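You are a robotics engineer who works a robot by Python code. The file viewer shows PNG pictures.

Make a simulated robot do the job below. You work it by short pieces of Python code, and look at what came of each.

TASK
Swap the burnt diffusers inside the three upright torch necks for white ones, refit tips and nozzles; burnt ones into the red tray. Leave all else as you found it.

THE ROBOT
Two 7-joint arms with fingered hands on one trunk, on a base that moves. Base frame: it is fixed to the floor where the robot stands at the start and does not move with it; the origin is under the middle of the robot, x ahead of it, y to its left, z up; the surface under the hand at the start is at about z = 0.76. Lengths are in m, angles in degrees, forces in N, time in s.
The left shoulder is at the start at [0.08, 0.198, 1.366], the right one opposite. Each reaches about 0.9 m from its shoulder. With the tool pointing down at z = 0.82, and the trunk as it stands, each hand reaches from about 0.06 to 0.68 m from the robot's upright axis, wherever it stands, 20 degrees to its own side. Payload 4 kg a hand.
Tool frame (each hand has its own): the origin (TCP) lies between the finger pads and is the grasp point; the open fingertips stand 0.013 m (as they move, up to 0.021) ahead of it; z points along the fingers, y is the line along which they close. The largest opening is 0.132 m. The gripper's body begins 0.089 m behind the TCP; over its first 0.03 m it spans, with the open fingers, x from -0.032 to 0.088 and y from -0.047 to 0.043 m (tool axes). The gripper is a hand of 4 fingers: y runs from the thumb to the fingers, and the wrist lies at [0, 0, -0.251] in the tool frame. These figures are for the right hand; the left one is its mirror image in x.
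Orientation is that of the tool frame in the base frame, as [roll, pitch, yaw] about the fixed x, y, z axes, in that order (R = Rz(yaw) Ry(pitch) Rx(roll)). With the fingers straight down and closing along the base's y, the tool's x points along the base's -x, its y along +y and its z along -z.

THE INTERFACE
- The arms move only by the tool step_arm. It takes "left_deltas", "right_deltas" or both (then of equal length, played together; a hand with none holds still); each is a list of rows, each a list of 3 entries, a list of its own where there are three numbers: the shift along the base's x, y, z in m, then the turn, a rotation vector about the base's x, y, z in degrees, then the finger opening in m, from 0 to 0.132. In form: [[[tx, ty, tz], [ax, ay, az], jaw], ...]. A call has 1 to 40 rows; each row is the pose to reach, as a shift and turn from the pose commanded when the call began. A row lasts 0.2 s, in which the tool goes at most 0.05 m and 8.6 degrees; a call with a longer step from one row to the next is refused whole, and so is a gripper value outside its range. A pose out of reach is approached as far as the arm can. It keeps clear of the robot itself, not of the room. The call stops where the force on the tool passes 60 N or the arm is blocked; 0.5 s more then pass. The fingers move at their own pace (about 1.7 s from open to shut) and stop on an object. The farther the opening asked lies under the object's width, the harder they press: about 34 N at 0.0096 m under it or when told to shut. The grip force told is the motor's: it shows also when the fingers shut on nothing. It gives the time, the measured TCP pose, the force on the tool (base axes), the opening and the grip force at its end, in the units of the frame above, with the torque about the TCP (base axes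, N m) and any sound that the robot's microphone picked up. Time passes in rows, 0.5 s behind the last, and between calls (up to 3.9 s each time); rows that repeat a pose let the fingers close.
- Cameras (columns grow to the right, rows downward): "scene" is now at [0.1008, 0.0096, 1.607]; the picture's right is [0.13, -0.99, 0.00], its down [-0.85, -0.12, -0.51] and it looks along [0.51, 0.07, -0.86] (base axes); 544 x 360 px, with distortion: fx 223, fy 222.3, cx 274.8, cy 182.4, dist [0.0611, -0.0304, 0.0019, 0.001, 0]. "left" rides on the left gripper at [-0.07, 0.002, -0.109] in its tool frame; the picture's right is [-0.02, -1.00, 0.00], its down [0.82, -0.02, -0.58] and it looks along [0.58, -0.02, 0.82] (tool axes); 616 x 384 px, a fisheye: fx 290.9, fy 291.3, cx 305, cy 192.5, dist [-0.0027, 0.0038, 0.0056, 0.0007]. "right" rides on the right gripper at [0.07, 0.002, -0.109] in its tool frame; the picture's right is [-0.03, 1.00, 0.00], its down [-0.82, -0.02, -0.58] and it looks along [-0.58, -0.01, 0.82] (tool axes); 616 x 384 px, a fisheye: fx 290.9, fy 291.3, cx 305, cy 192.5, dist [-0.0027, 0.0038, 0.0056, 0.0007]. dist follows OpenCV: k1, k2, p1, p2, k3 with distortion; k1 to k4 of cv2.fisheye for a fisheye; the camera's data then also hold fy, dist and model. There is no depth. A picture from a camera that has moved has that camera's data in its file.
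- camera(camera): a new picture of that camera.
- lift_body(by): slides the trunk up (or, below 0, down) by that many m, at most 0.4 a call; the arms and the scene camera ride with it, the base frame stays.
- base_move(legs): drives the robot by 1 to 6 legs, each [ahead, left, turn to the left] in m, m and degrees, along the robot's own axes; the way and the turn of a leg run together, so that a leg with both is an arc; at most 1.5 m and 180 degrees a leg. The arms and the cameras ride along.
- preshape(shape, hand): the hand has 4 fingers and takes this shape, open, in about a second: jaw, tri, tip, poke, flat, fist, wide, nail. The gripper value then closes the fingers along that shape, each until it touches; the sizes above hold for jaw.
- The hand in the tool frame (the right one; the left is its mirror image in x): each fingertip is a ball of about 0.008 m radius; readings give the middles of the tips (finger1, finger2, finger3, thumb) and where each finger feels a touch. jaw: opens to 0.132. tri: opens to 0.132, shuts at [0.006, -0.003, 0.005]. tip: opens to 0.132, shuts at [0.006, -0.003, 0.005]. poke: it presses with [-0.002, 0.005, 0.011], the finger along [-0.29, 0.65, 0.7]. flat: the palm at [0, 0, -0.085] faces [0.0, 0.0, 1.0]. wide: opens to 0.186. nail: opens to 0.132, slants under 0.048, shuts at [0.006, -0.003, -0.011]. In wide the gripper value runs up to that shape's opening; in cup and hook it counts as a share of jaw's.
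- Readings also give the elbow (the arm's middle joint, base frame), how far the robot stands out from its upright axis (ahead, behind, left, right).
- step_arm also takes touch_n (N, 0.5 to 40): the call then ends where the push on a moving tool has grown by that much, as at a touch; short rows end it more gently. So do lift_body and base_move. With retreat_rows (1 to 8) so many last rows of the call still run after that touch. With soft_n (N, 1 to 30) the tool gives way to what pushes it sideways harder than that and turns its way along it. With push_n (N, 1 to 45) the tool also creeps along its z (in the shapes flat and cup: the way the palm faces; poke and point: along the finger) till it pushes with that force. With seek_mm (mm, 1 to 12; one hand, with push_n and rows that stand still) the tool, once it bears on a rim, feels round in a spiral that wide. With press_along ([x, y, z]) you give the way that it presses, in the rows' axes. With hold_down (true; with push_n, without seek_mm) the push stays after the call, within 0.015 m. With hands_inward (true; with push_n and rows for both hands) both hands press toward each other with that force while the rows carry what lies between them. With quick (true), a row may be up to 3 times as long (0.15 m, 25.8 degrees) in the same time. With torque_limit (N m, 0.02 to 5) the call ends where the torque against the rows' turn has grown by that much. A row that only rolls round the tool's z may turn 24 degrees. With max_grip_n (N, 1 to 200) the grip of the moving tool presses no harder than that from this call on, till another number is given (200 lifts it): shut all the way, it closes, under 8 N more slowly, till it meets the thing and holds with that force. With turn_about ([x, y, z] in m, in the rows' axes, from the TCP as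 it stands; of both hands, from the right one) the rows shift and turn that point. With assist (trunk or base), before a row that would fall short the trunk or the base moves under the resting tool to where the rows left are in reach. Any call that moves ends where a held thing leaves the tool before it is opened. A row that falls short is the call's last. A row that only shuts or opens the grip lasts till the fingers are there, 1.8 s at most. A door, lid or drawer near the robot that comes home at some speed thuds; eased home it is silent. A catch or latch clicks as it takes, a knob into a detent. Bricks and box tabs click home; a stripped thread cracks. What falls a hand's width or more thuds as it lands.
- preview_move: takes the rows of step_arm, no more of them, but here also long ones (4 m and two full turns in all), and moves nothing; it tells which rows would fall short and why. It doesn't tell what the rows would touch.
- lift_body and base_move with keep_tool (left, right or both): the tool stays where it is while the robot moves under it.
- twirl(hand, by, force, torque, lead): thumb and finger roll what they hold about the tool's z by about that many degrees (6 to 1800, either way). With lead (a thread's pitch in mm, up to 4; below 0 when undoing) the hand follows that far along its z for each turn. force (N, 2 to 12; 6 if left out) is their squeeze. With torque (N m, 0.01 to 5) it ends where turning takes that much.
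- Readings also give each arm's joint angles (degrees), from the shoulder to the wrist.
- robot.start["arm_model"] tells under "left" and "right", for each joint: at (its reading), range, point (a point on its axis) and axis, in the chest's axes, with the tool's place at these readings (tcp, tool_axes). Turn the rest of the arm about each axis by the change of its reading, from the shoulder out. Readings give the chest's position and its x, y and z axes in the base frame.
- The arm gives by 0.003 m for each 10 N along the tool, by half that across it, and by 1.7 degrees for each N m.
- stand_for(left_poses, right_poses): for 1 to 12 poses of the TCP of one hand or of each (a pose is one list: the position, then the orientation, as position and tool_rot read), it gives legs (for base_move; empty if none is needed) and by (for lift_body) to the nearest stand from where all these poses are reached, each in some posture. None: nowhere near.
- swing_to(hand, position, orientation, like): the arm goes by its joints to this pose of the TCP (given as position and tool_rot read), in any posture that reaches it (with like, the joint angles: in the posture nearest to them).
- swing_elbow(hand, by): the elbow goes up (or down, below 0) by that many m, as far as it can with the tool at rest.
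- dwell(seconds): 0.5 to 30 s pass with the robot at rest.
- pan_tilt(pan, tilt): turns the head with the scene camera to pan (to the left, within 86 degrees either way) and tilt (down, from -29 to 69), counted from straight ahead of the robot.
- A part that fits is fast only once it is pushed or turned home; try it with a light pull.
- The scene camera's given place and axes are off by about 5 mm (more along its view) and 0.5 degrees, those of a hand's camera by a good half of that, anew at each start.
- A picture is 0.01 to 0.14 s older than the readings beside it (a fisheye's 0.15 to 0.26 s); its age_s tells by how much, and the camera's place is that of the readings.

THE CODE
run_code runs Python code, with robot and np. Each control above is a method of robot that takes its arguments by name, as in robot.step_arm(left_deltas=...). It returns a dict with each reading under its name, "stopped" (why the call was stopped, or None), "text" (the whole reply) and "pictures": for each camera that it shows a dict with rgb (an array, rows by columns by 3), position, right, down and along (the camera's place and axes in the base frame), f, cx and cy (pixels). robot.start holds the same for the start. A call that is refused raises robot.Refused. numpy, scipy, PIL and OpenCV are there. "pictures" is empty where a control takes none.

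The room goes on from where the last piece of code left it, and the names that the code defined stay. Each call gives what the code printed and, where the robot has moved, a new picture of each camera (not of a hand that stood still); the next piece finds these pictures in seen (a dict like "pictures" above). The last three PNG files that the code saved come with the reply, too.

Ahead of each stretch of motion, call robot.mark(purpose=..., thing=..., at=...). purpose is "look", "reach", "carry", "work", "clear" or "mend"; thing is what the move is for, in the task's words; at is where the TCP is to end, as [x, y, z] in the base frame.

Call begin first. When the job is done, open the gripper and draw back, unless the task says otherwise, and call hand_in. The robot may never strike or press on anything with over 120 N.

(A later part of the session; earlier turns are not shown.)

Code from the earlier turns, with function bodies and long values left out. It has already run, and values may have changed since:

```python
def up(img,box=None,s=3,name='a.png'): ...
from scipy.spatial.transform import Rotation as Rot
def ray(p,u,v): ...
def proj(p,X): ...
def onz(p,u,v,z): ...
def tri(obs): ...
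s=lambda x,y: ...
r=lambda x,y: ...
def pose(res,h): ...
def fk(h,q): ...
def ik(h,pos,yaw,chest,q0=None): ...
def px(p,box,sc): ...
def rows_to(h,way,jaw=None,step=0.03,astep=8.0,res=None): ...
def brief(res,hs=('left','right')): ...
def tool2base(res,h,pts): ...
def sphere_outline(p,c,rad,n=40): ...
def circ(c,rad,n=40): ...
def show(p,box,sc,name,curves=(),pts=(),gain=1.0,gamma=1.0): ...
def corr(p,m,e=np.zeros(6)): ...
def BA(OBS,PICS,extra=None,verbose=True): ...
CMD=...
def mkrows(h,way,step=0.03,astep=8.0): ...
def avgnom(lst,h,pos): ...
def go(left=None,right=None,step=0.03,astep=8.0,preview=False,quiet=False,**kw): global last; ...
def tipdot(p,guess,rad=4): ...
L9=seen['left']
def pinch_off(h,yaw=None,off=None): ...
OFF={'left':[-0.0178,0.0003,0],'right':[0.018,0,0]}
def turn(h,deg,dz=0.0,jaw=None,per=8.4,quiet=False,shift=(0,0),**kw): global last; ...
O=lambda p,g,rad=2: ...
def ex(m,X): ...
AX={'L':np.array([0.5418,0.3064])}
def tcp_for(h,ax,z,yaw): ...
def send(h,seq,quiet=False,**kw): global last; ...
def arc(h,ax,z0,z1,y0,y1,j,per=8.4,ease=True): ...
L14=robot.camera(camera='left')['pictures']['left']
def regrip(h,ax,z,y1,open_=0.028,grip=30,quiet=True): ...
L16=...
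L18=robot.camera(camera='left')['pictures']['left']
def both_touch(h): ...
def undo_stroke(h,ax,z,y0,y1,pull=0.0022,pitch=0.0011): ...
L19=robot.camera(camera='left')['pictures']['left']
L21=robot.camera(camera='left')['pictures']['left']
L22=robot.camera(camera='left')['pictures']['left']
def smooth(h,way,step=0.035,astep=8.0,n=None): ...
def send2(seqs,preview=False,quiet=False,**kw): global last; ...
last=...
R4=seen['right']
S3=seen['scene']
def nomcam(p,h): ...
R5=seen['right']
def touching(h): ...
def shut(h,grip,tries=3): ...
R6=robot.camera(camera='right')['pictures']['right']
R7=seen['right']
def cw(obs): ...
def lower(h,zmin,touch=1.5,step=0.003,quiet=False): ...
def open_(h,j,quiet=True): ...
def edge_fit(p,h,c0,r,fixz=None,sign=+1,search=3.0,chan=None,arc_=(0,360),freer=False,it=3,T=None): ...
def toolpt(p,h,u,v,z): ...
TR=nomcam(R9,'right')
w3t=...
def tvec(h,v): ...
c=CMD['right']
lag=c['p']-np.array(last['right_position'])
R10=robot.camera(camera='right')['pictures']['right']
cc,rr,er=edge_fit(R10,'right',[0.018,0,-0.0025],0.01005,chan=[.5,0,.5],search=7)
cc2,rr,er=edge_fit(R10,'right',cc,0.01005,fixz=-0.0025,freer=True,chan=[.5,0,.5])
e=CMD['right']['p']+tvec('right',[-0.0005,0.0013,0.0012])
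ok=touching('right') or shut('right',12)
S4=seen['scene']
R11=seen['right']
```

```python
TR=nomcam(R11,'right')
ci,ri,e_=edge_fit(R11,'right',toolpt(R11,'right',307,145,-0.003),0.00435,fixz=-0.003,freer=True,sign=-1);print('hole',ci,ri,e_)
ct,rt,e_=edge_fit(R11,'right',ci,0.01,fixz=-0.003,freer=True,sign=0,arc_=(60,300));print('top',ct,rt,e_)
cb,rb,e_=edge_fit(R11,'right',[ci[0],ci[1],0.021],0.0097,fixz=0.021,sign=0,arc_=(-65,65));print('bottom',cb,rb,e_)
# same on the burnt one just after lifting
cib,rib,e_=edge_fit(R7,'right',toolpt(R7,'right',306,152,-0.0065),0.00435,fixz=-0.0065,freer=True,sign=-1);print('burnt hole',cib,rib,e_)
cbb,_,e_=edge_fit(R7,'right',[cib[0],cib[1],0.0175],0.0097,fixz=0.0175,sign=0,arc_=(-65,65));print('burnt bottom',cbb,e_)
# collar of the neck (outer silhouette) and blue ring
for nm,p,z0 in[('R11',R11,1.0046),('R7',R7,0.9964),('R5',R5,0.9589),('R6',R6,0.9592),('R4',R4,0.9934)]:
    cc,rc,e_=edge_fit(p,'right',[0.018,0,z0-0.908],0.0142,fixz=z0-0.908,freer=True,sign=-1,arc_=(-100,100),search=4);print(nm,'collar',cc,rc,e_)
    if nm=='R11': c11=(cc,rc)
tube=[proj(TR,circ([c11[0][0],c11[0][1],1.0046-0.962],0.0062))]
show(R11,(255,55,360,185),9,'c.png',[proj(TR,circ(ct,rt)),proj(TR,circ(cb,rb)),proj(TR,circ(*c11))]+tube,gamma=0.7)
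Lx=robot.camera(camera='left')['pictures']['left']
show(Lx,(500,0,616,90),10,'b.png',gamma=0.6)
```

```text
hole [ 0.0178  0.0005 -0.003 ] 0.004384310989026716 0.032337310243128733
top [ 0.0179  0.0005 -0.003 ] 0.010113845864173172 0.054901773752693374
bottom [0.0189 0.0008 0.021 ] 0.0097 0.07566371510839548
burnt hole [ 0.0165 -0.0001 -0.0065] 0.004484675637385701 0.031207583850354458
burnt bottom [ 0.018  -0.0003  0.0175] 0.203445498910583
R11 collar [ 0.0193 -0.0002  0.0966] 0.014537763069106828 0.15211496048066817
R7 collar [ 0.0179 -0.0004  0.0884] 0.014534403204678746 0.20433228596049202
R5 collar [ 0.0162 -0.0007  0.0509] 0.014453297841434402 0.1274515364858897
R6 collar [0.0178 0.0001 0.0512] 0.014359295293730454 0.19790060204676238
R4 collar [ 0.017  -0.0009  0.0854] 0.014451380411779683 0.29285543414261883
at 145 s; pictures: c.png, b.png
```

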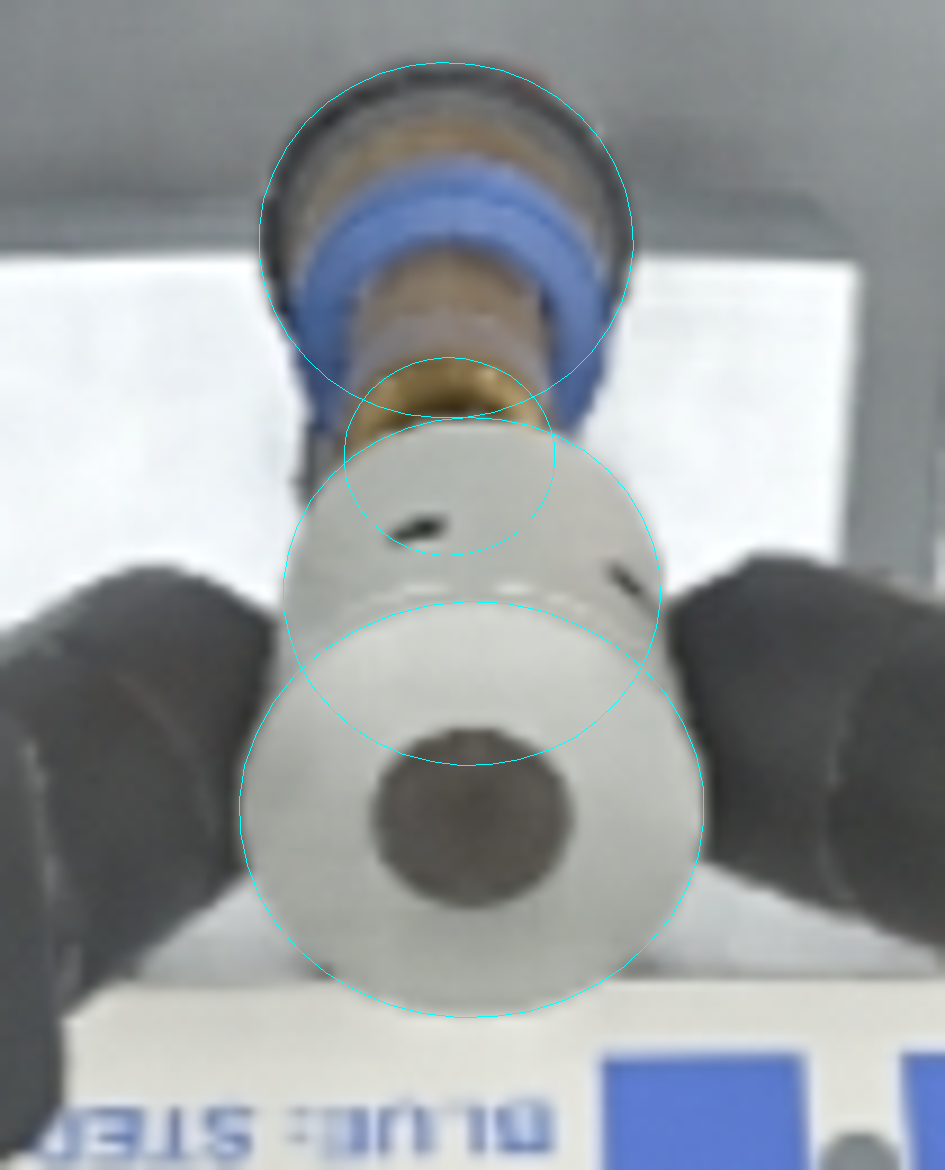

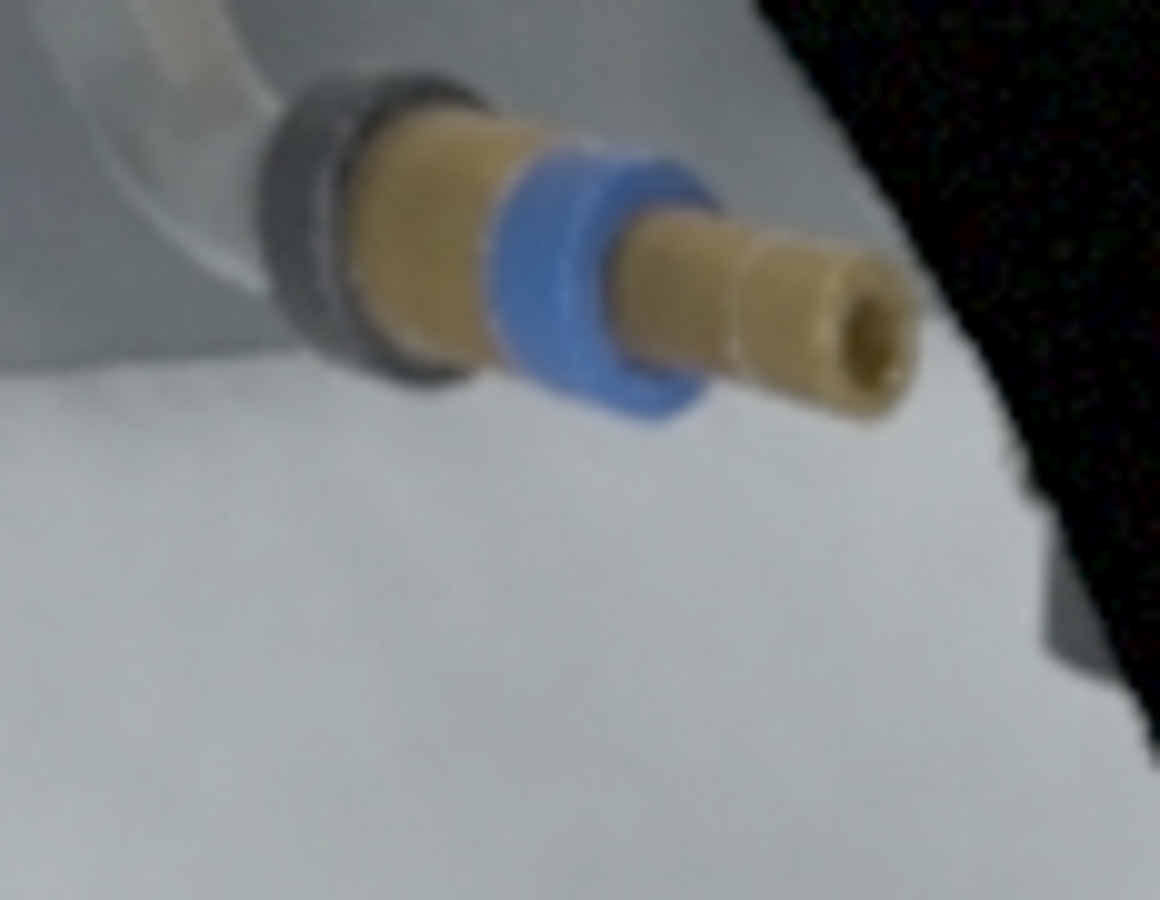

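```python
e=CMD['right']['p']+[0,-0.0005,0]
robot.mark(purpose='work',thing='white diffuser on the left torch neck',at=[e[0],e[1],0.961])
zs=list(np.arange(1.000,0.9565,-0.004))+[0.957]
send('right',[(np.array([e[0],e[1],z]),180,0.0) for z in zs],touch_n=3)
R12=robot.camera(camera='right')['pictures']['right']
show(R12,(255,55,360,185),8,'c.png',gamma=0.7)
Lx=robot.camera(camera='left')['pictures']['left']
show(Lx,(500,0,616,90),9,'b.png',gamma=0.6)
```

```text
t 148.0 stopped stopped in row 12 (right hand): the force on the tool changed by as much as was asked; the commanded pose now lies on the row's line, as far along as the tool got
right [0.5615, 0.3066, 0.9616] [-179.9, 0.0, 180.0] F [0.4, -0.1, 1.3] T [-0.03, 0.01, 0.0] open 0.0149 11.5 tip
   tips [[0.0177, 0.0146, 0.0057], [-0.0177, 0.0053, 0.0006], [-0.018, -0.0058, 0.0015], [0.0176, -0.0144, 0.0055]] q [-42.5, 50.2, 4.1, 48.8, 133.3, 129.4, 86.0]
  > left_touch: [[-0.0179, 0.0052, 0.0033], -, -, [-0.0187, -0.0076, 0.0026]]
  > right_touch: [[0.0179, 0.0101, 0.005], -, -, [0.019, -0.0086, 0.0039]]
  > right joints allow a turn about the tool's z of: [80.0, -270.0]
  > stopped in row 12 (right hand): the force on the tool changed by as much as was asked; the commanded pose now lies on the row's line, as far along as the tool got
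   read-cmd mm [0.  0.7 0. ] cmd {'p': array([0.5615, 0.3059, 0.9616]), 'j': 0.0, 'yaw': 180} mean None
at 148 s; pictures: scene, right, c.png, b.png
```

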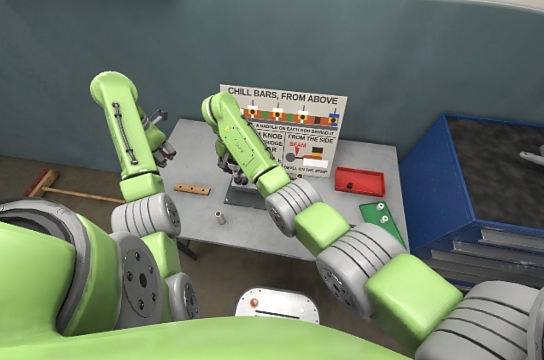

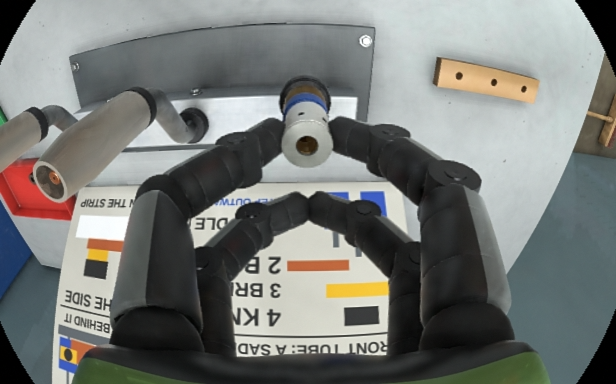

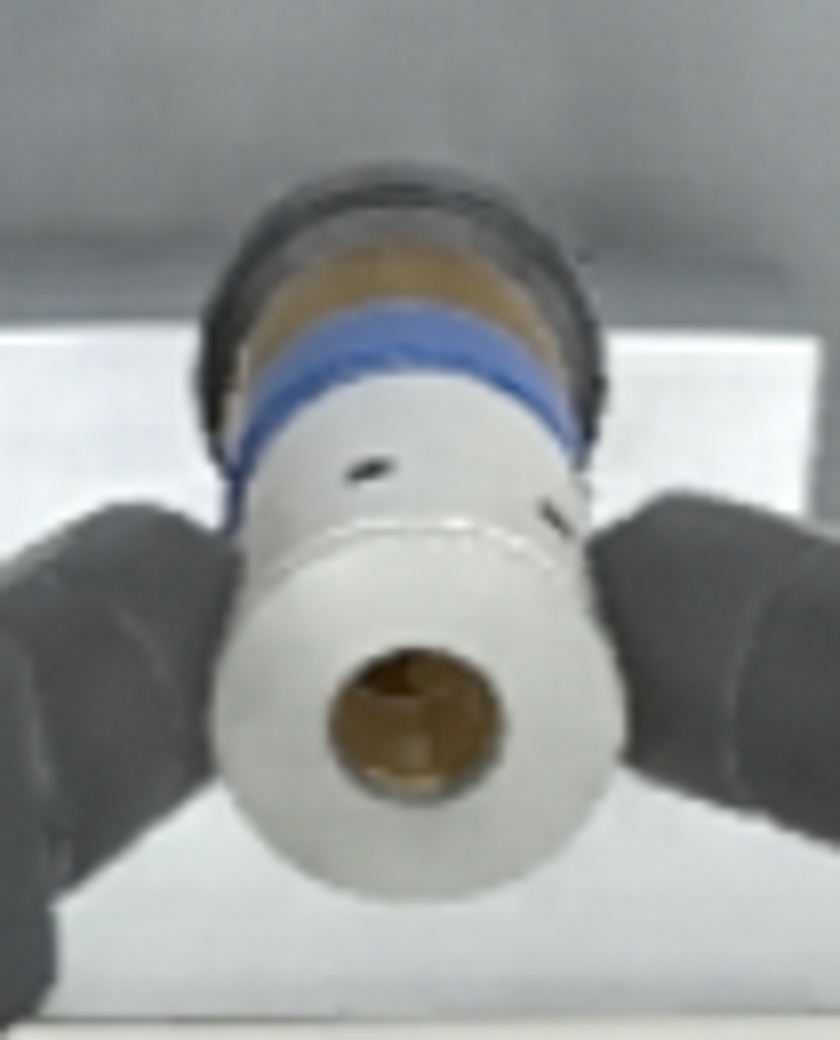

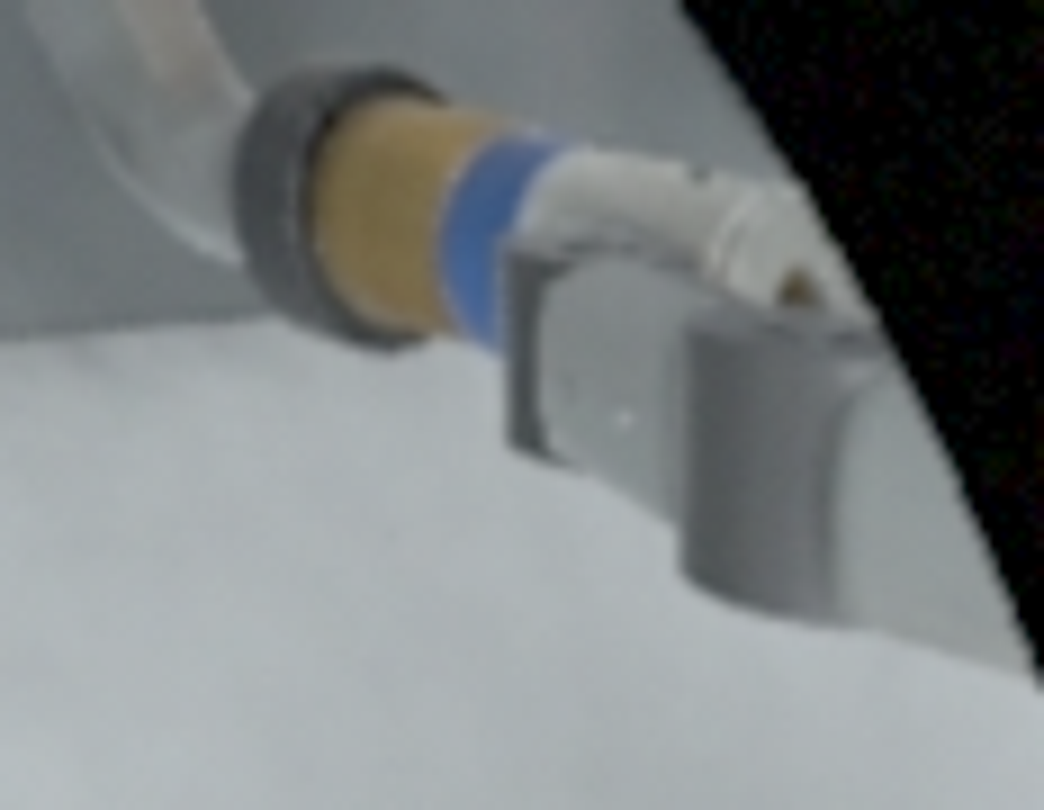

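```python
robot.mark(purpose='clear',thing='white diffuser on the left torch neck',at=[0.45,-0.02,0.995])
open_('right',0.034,quiet=False)
p=CMD['right']['p']
sr=smooth('right',[(p+[0,0,0.035],None,None),([0.53,0.27,1.02],None,None),([0.485,0.17,1.015],185,None),([0.45,-0.02,0.99],195,None)],step=0.034)
hov=np.array([0.5245,0.3123,1.003])
sl=smooth('left',[([0.522,0.36,1.018],None,None),([0.5245,0.32,1.012],None,None),(hov,None,None)],step=0.03)
sl=[(CMD['left']['p'].copy(),160,0.0)]*4+sl
if last['right_opening']>0.028 and send2({'left':sl,'right':sr},preview=True):
    robot.mark(purpose='carry',thing='tip of the left torch neck',at=hov.tolist())
    send2({'left':sl+[sl[-1]],'right':sr})
```

```text
t 149.4 stopped None
right [0.5614, 0.3066, 0.9616] [-179.9, 0.1, 180.0] F [0.4, 0.3, -0.6] T [-0.01, 0.01, 0.02] open 0.0335 0.0 tip
   tips [[0.0183, 0.0234, 0.0055], [-0.0184, 0.0238, 0.0052], [-0.0178, -0.0235, 0.0044], [0.0173, -0.025, 0.0054]] q [-42.6, 50.1, 4.1, 48.9, 133.3, 129.3, 86.1]
  > left_touch: [[-0.0183, 0.0057, 0.0032], -, -, [-0.019, -0.0061, 0.003]]
  > right joints allow a turn about the tool's z of: [80.0, -270.0]
   read-cmd mm [-0.1  0.7  0. ] cmd {'p': array([0.5615, 0.3059, 0.9616]), 'j': 0.034, 'yaw': 180} mean [-0.09, -0.45, 0.47]
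15 rows: ['every row is in reach']
t 153.7 stopped None
left [0.5243, 0.3115, 1.0031] [179.9, 0.0, 159.8] F [0.3, -0.1, -0.4] T [0.0, 0.0, -0.04] open 0.0089 30.1 tip
   tips [[-0.0181, 0.0107, 0.0036], [0.0177, 0.0055, 0.0038], [0.0175, -0.0032, 0.0044], [-0.0189, -0.0118, 0.0038]] q [1.6, -21.1, 86.6, 48.3, 62.3, -150.6, 130.4]
right [0.4495, -0.0201, 0.9885] [-179.9, 0.0, -165.2] F [-0.3, 0.6, -0.3] T [0.01, 0.0, 0.0] open 0.0341 0.1 tip
   tips [[0.0182, 0.0244, 0.0049], [-0.0184, 0.0238, 0.0052], [-0.0184, -0.0247, 0.0049], [0.0173, -0.025, 0.0054]] q [-13.0, -38.1, 85.9, 67.9, 113.3, 155.5, 21.5]
  > left_touch: [[-0.0182, 0.0058, 0.0031], -, -, [-0.0185, -0.007, 0.0031]]
  > left joints allow a turn about the tool's z of: [310.0, -40.0]
  > right joints allow a turn about the tool's z of: [150.0, -200.0]
   read-cmd mm left [-0.2 -0.8  0.1]
   read-cmd mm right [-0.5 -0.1 -1.5]
   chest [0.0429, 0.1015, 1.3586]
at 154 s; pictures: scene, right, left
```

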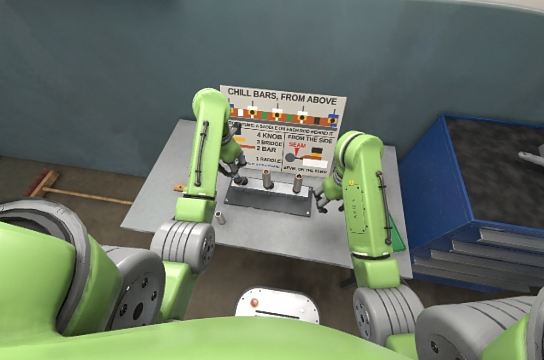

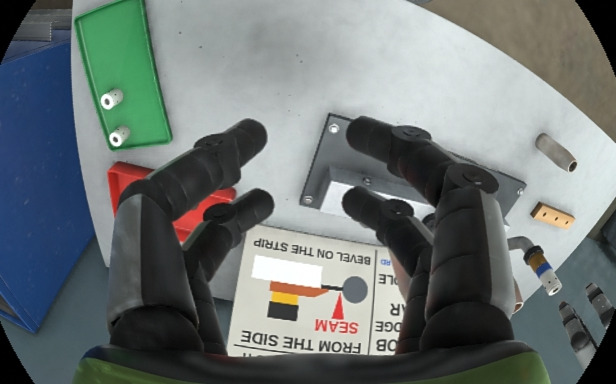

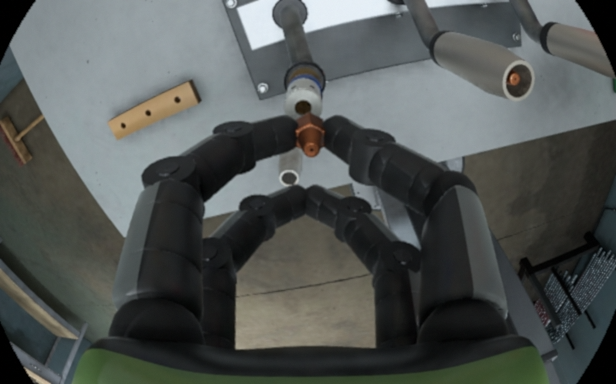

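```python
L25=seen['left'];R13=seen['right'];TL=nomcam(L25,'left')
def collar(p,h,z0,guess=None):
    g=[OFF[h][0],0] if guess is None else guess
    cc,rc,e_=edge_fit(p,h,[g[0],g[1],z0-0.908],0.0145,fixz=z0-0.908,freer=True,sign=-1,arc_=(80,280) if h=='left' else (-100,100),search=5);return cc,rc,e_
for nm,p,z0 in[('L25',L25,1.0031),('L22',L22,1.0122),('L21',L21,0.9868),('L19',L19,0.9832),('L18',L18,0.9836),('L16',L16,0.9795),('L14',L14,0.981),('L9',L9,0.9775)]:
    uv=tipdot(p,(309,149),3);print(nm,'collar',*collar(p,'left',z0),'dot',uv,toolpt(p,'left',*uv,-0.0115))
ch,rh,e_=edge_fit(L25,'left',toolpt(L25,'left',303,107,0.039),0.00435,fixz=0.039,freer=True,sign=-1,arc_=(60,300));print('hole',ch,rh,e_)
c22,r22,e_=edge_fit(L22,'left',toolpt(L22,'left',306.3,103.5,0.048),0.00435,fixz=0.048,freer=True,sign=0);print('hole22',c22,r22,e_)
a=show(L25,(260,50,360,170),9,'a.png',[proj(TL,circ(ch,rh))],gamma=0.7)
b=show(R13,(510,230,616,340),10,'b.png',gamma=0.7)
```

```text
L25 collar [-0.0184  0.0018  0.0951] 0.014680616898897318 0.09264975556766766 dot [311.1875 149.4375] [-0.0186 -0.001  -0.0115]
L22 collar [-0.0178  0.0004  0.1042] 0.014763581488414014 0.08950526941756506 dot [310.0625 149.8125] [-0.0184 -0.0006 -0.0115]
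L21 collar [-0.0187  0.0004  0.0788] 0.014661835213505853 0.08226058996709998 dot [309.4375 150.4375] [-0.0182 -0.0004 -0.0115]
L19 collar [-0.0187  0.0006  0.0752] 0.01460515982508259 0.08081730564321567 dot [307.5625 147.9375] [-0.0192  0.0004 -0.0115]
L18 collar [-0.0186  0.0005  0.0756] 0.014669956881840836 0.13211047696331635 dot [307.5625 146.3125] [-0.0199  0.0004 -0.0115]
L16 collar [-0.0181  0.0002  0.0715] 0.014624709582211664 0.0763833097184698 dot [307.3125 150.0625] [-0.0183  0.0004 -0.0115]
L14 collar [-0.0182 -0.0002  0.073 ] 0.014716259485911468 0.07009814489451185 dot [309.1875 149.0625] [-0.0187 -0.0003 -0.0115]
L9 collar [-0.0194  0.0004  0.0695] 0.014451542790326349 0.2532616044320446 dot [306.5625 147.8125] [-0.0192  0.0007 -0.0115]
hole [-0.0176  0.0026  0.039 ] 0.004307744582319283 0.04095334372073659
hole22 [-0.0172  0.0006  0.048 ] 0.004216546226786279 0.13853018467809486
at 154 s; pictures: a.png, b.png
```

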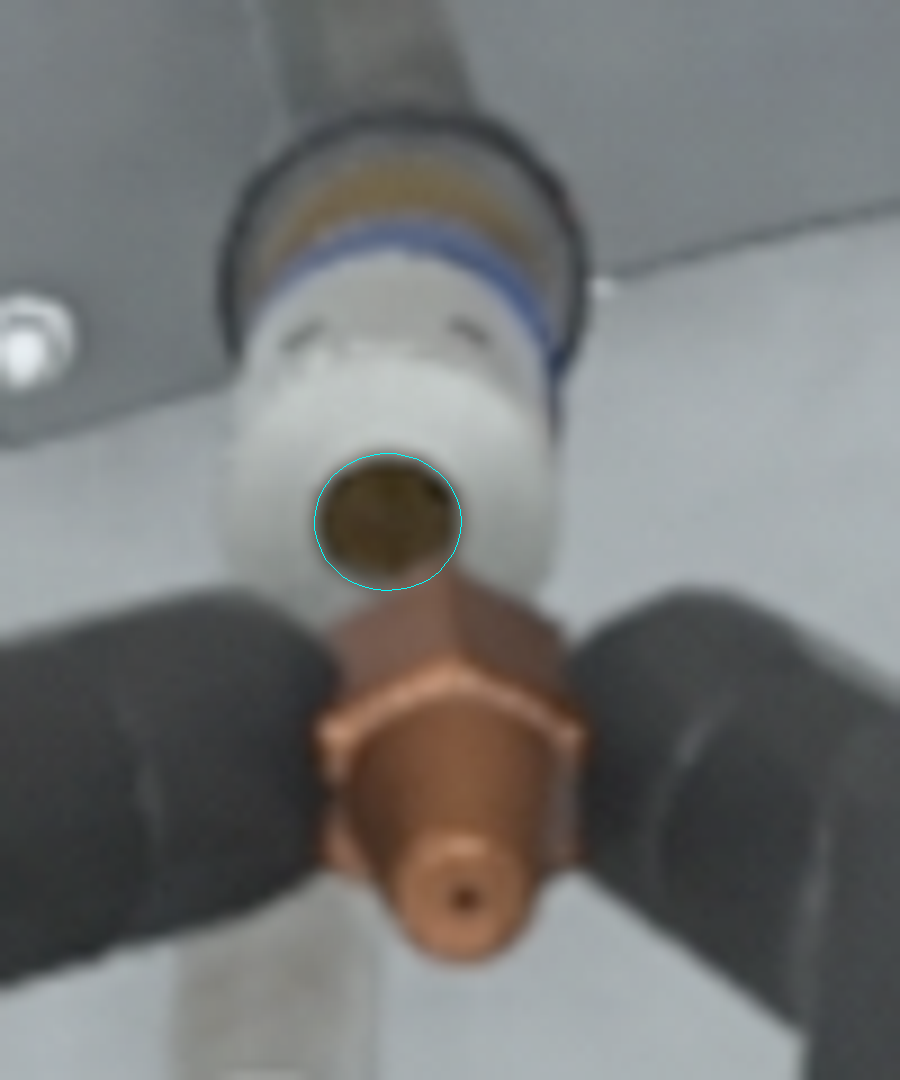

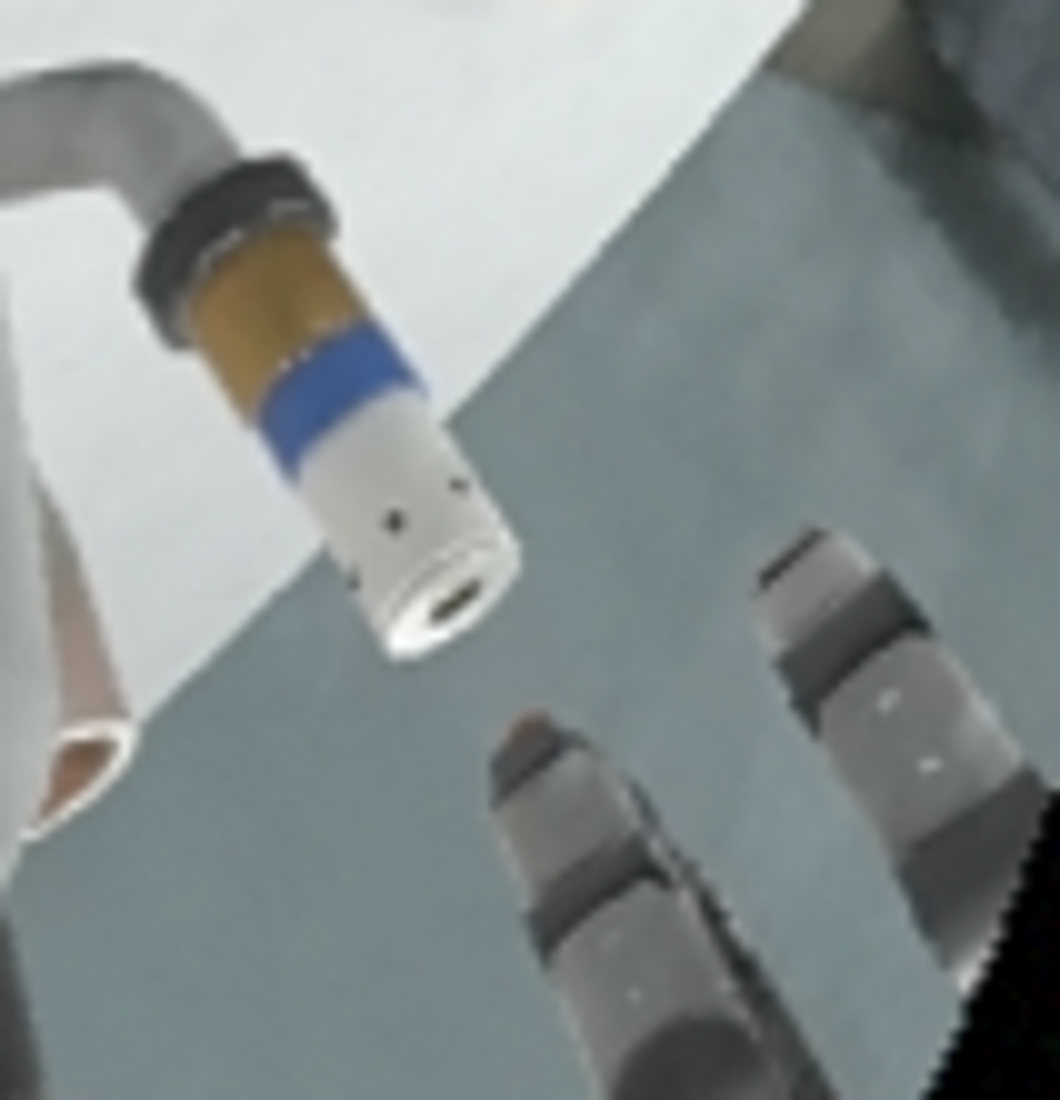

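```python
e=CMD['left']['p']+tvec('left',[0.0002,0.0020,0]);e[2]=0.989
robot.mark(purpose='carry',thing='tip of the left torch neck',at=[e[0],e[1],0.982])
send('left',[(e+[0,0,dz],160,0.0) for dz in(0.009,0.004,0.001,0)])
L26=robot.camera(camera='left')['pictures']['left']
uv=tipdot(L26,(310,149),3);print('collar',*collar(L26,'left',last['left_position'][2]),'dot',uv,toolpt(L26,'left',*uv,-0.0115))
a=show(L26,(260,50,360,170),8,'a.png',gamma=0.7)
Rx=robot.camera(camera='right')['pictures']['right']
b=show(Rx,(510,230,616,340),9,'b.png',gamma=0.7)
```

```text
t 154.7 stopped None
left [0.5253, 0.3144, 0.9895] [179.9, -0.1, 159.8] F [-0.8, -0.9, -0.9] T [0.01, 0.02, -0.02] open 0.0089 29.8 tip
   tips [[-0.0181, 0.0107, 0.0036], [0.0177, 0.0055, 0.0038], [0.0175, -0.0032, 0.0044], [-0.0189, -0.0118, 0.0038]] q [2.0, -20.4, 83.1, 50.0, 60.1, -148.0, 127.9]
  > left_touch: [[-0.0189, 0.0064, 0.0031], -, -, [-0.019, -0.0076, 0.0031]]
  > left joints allow a turn about the tool's z of: [310.0, -50.0]
   read-cmd mm [0.3 0.2 0.5] cmd {'p': array([0.525 , 0.3142, 0.989 ]), 'j': 0.0, 'yaw': 160} mean None
collar [-0.0187 -0.0015  0.0815] 0.014605984978893987 0.07763609688048179 dot [311.1875 149.5625] [-0.0185 -0.001  -0.0115]
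at 155 s; pictures: scene, left, a.png, b.png
```

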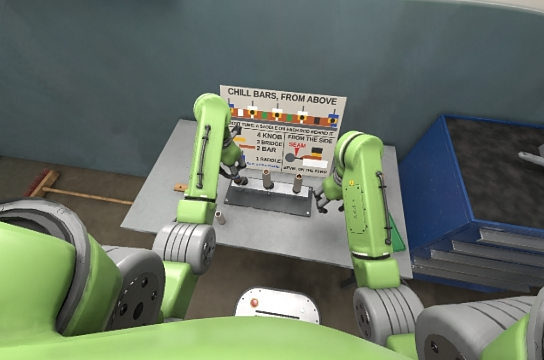

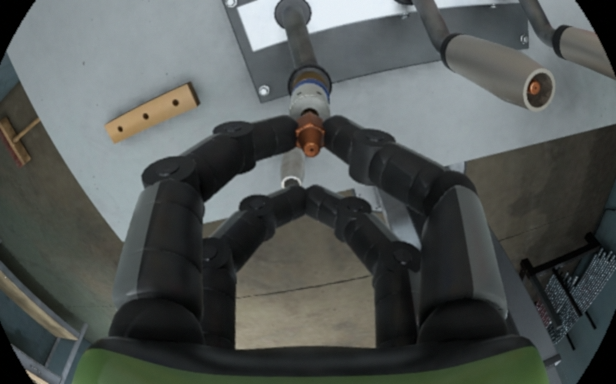

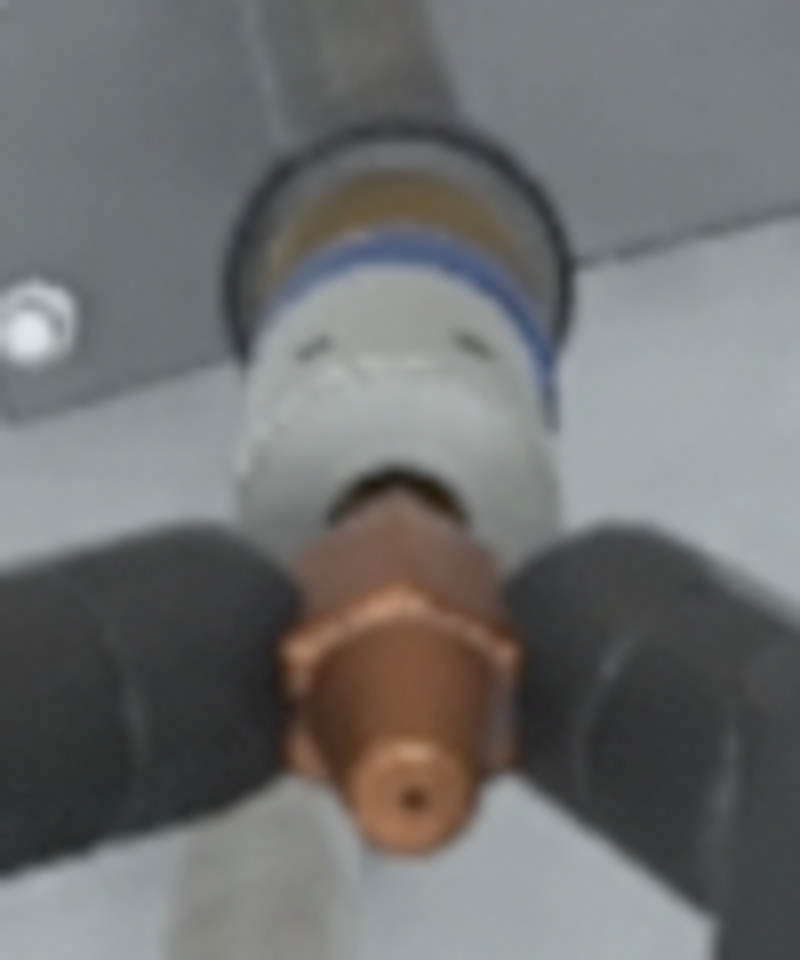

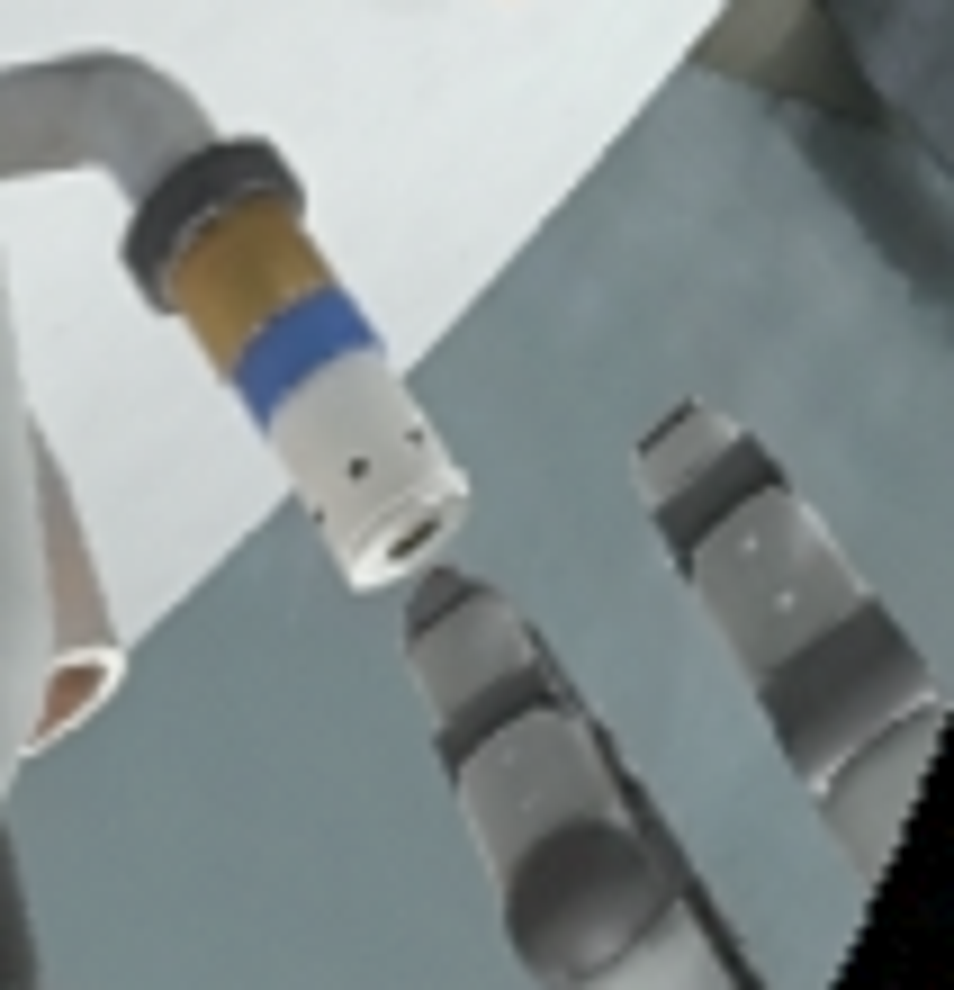

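```python
e=CMD['left']['p']+tvec('left',[-0.0001,-0.0009,0])
send('left',[(np.array([e[0],e[1],z]),160,0.0) for z in np.arange(0.988,0.9765,-0.0015)],touch_n=2.5)
L27=robot.camera(camera='left')['pictures']['left']
uv=tipdot(L27,(310,149),3);print('collar',*collar(L27,'left',last['left_position'][2]),'dot',uv,toolpt(L27,'left',*uv,-0.0115))
a=show(L27,(260,50,360,170),8,'a.png',gamma=0.7)
Rx=robot.camera(camera='right')['pictures']['right']
b=show(Rx,(510,230,616,340),9,'b.png',gamma=0.7)
```

```text
t 156.5 stopped stopped in row 6 (left hand): the force on the tool changed by as much as was asked; the commanded pose now lies on the row's line, as far along as the tool got
left [0.5253, 0.3118, 0.9818] [-180.0, 0.0, 159.8] F [-0.2, 0.0, 0.7] T [-0.07, 0.02, 0.01] open 0.0089 29.8 tip
   tips [[-0.0181, 0.0107, 0.0036], [0.0177, 0.0055, 0.0038], [0.0175, -0.0032, 0.0044], [-0.0189, -0.0118, 0.0038]] q [1.9, -20.5, 81.8, 50.7, 59.1, -146.6, 126.9]
  > left_touch: [[-0.0182, 0.0055, 0.0031], -, -, [-0.0189, -0.007, 0.0039]]
  > left joints allow a turn about the tool's z of: [310.0, -50.0]
  > stopped in row 6 (left hand): the force on the tool changed by as much as was asked; the commanded pose now lies on the row's line, as far along as the tool got
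   read-cmd mm [ 0.5 -1.6  0. ] cmd {'p': array([0.5248, 0.3134, 0.9818]), 'j': 0.0, 'yaw': 160} mean None
collar [-0.0183 -0.0005  0.0738] 0.01462308945497475 0.0801918599279694 dot [310.3125 150.1875] [-0.0183 -0.0007 -0.0115]
at 156 s; pictures: scene, left, a.png, b.png
```

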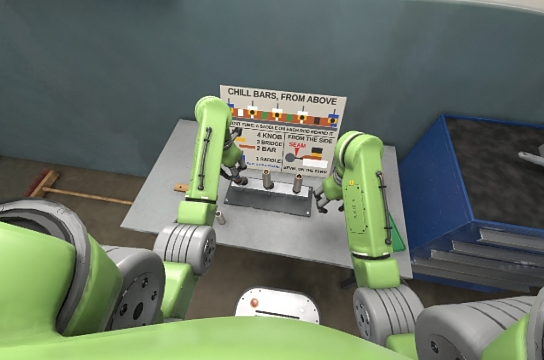

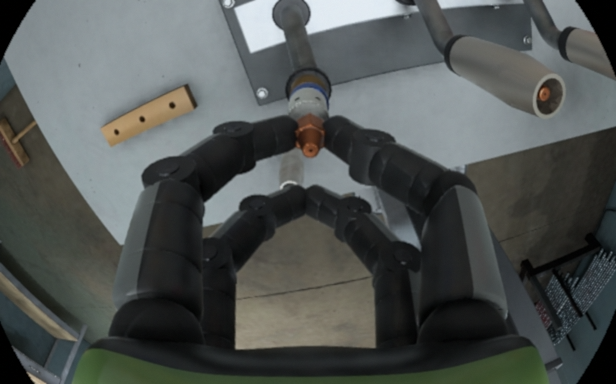

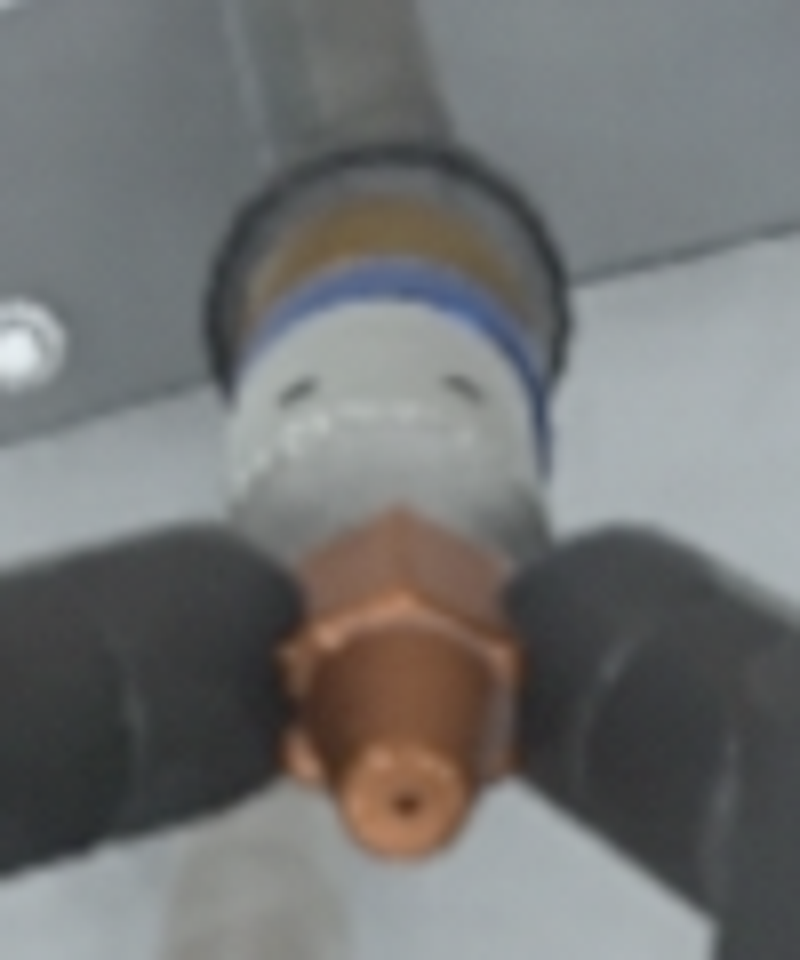

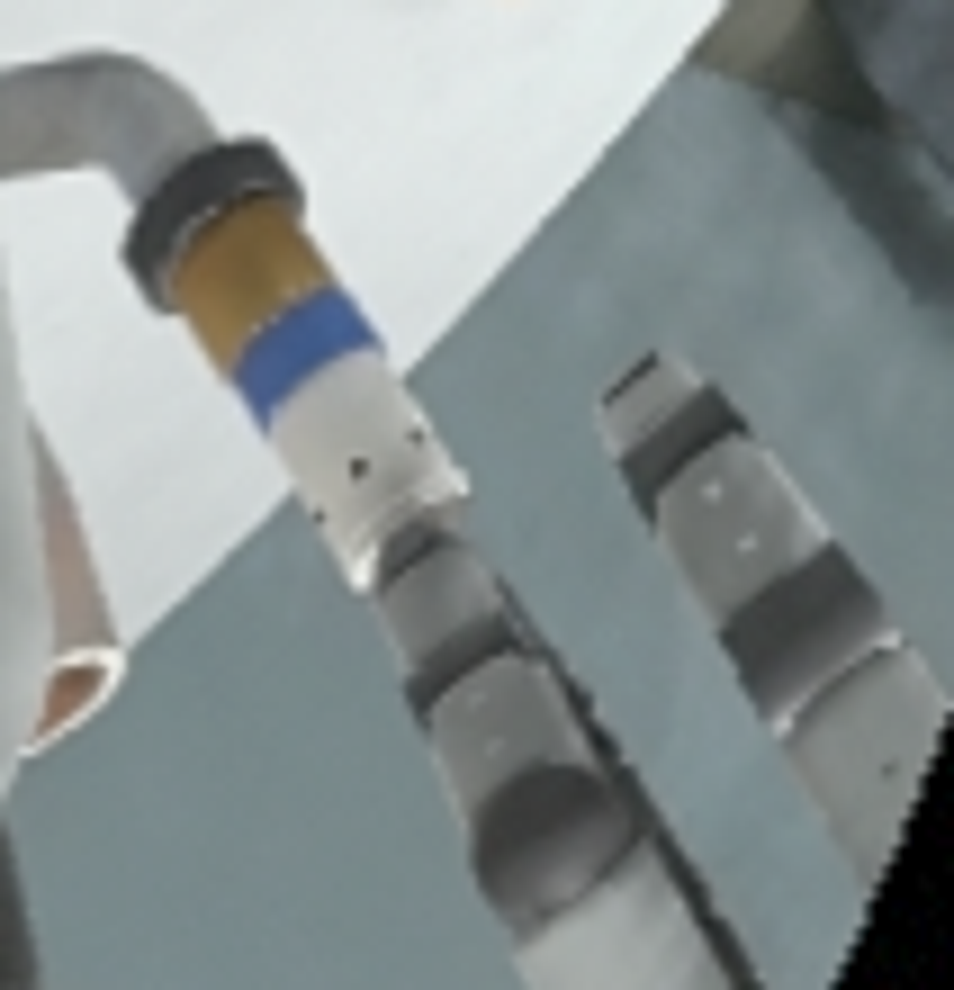

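```python
def taxis(h):
    F=np.array(last[h+'_ft_force']);T=np.array(last[h+'_ft_torque']);r_=-pinch_off(h)
    return T[2]+r_[0]*F[1]-r_[1]*F[0]
def look_tip(tag='a'):
    p=robot.camera(camera='left')['pictures']['left'];uv=tipdot(p,(308,149),4);z=last['left_position'][2]
    cc,rc,e_=collar(p,'left',z)
    o,d=ray(nomcam(p,'left'),*uv);t=(cc[0]-o[0])/d[0]
    print('collar',cc,round(rc,4),'dot',uv,'tip top z if on axis',round(z-(o[2]+t*d[2]),4),'torque about axis',round(taxis('left'),3))
    show(p,(260,50,360,170),7,tag+'.png',gamma=0.7);return p
OFF['left']=[-0.0183,-0.0006,0]
z=CMD['left']['p'][2]
robot.mark(purpose='work',thing='tip of the left torch neck',at=tcp_for('left',AX['L'],0.981,-140).tolist())
send('left',arc('left',AX['L'],z,z,160,-140,0.0),push_n=3,torque_limit=0.25)
L28=look_tip()
Rx=robot.camera(camera='right')['pictures']['right']
b=show(Rx,(510,230,616,340),9,'b.png',gamma=0.7)
```

```text
t 164.4 stopped None
left [0.5267, 0.2944, 0.981] [179.8, 0.1, -140.4] F [-2.1, 0.9, 3.1] T [0.01, -0.01, 0.04] open 0.0089 30.5 tip
   tips [[-0.0181, 0.0107, 0.0036], [0.0177, 0.0055, 0.0038], [0.0175, -0.0032, 0.0044], [-0.0189, -0.0118, 0.0038]] q [-0.9, -12.0, 64.0, 66.4, 75.1, -165.1, -154.2]
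  > left_touch: [[-0.018, 0.007, 0.0027], -, -, [-0.019, -0.0069, 0.0039]]
  > left joints allow a turn about the tool's z of: [10.0, -350.0]
   read-cmd mm [-0.7 -0.7  0. ] cmd {'p': array([0.5274, 0.2951, 0.981 ]), 'j': 0.0, 'yaw': np.float64(-140.0)} mean None
collar [-0.0181 -0.0007  0.073 ] 0.0146 dot [309.6875 150.5625] tip top z if on axis 0.9924 torque about axis 0.003
at 164 s; pictures: scene, left, a.png, b.png
```

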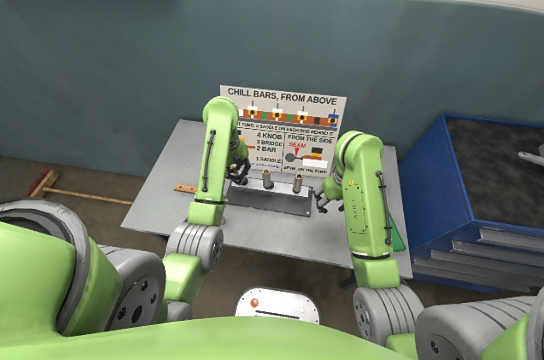

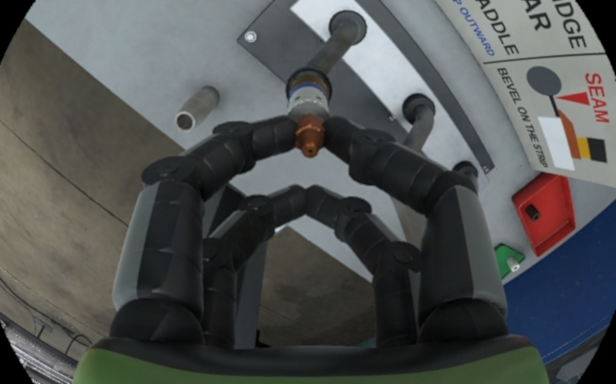

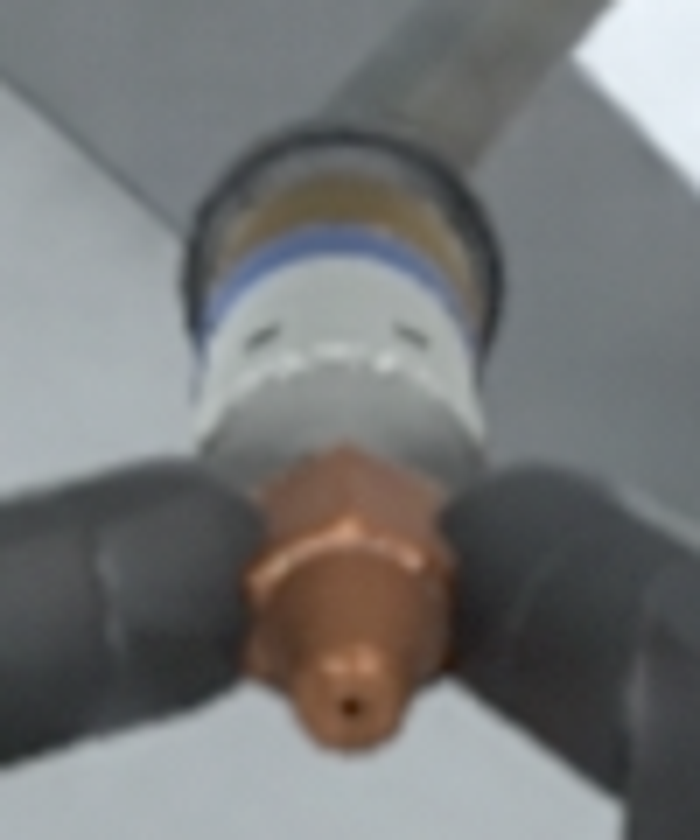

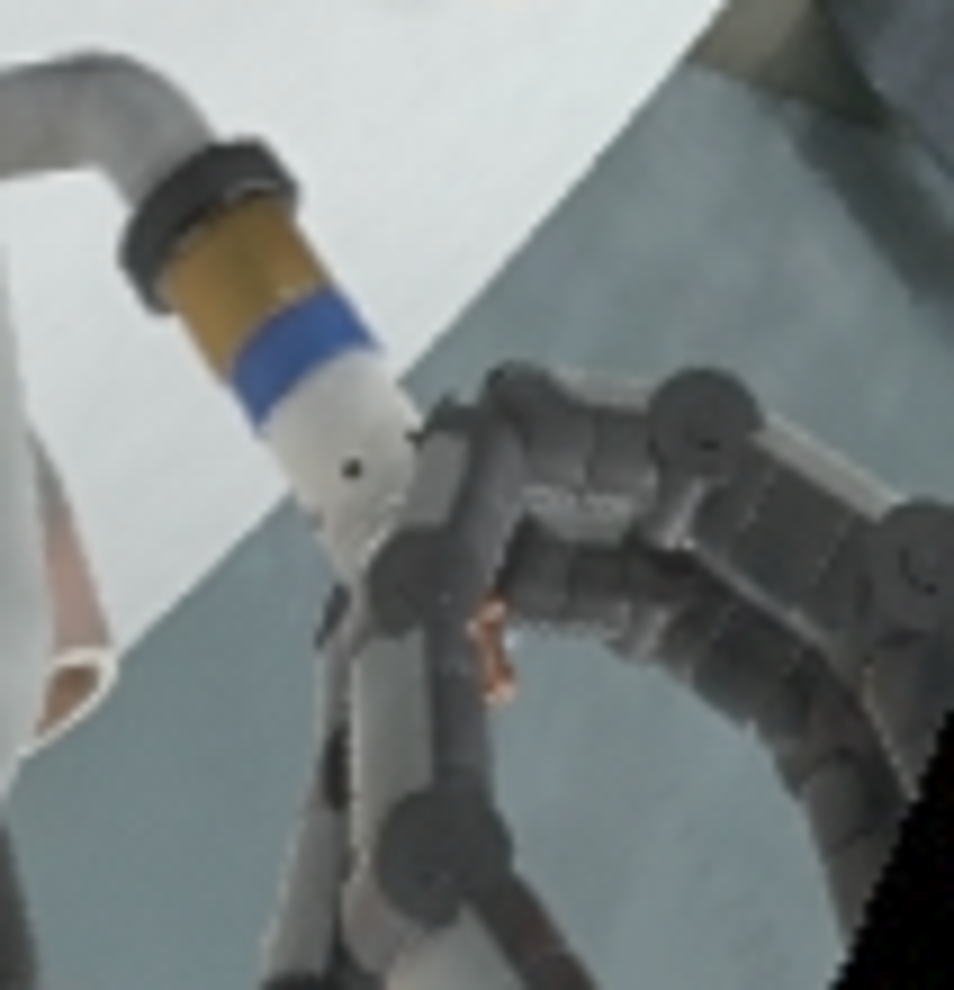

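```python
p=CMD['left']['p'].copy()
send('left',[(p+[0,0,dz],-140,0.0) for dz in(0.001,0.002,0.003,0.003)])
L29=look_tip()
```

```text
t 165.3 stopped None
left [0.5267, 0.2945, 0.9815] [179.8, -0.2, -140.4] F [-3.5, 0.6, -2.5] T [-0.02, 0.03, 0.04] open 0.0089 30.1 tip
   tips [[-0.0181, 0.0107, 0.0036], [0.0177, 0.0055, 0.0038], [0.0175, -0.0032, 0.0044], [-0.0189, -0.0118, 0.0038]] q [-0.8, -12.2, 64.8, 65.5, 75.1, -165.0, -154.3]
  > left_touch: [[-0.0185, 0.0062, 0.0029], -, -, [-0.019, -0.0072, 0.0037]]
  > left joints allow a turn about the tool's z of: [10.0, -350.0]
   read-cmd mm [-0.7 -0.6 -2.5] cmd {'p': array([0.5274, 0.2951, 0.984 ]), 'j': 0.0, 'yaw': -140} mean None
collar [-0.0182 -0.0007  0.0735] 0.0147 dot [309.8125 150.3125] tip top z if on axis 0.993 torque about axis -0.008
at 165 s; pictures: scene, a.png
```

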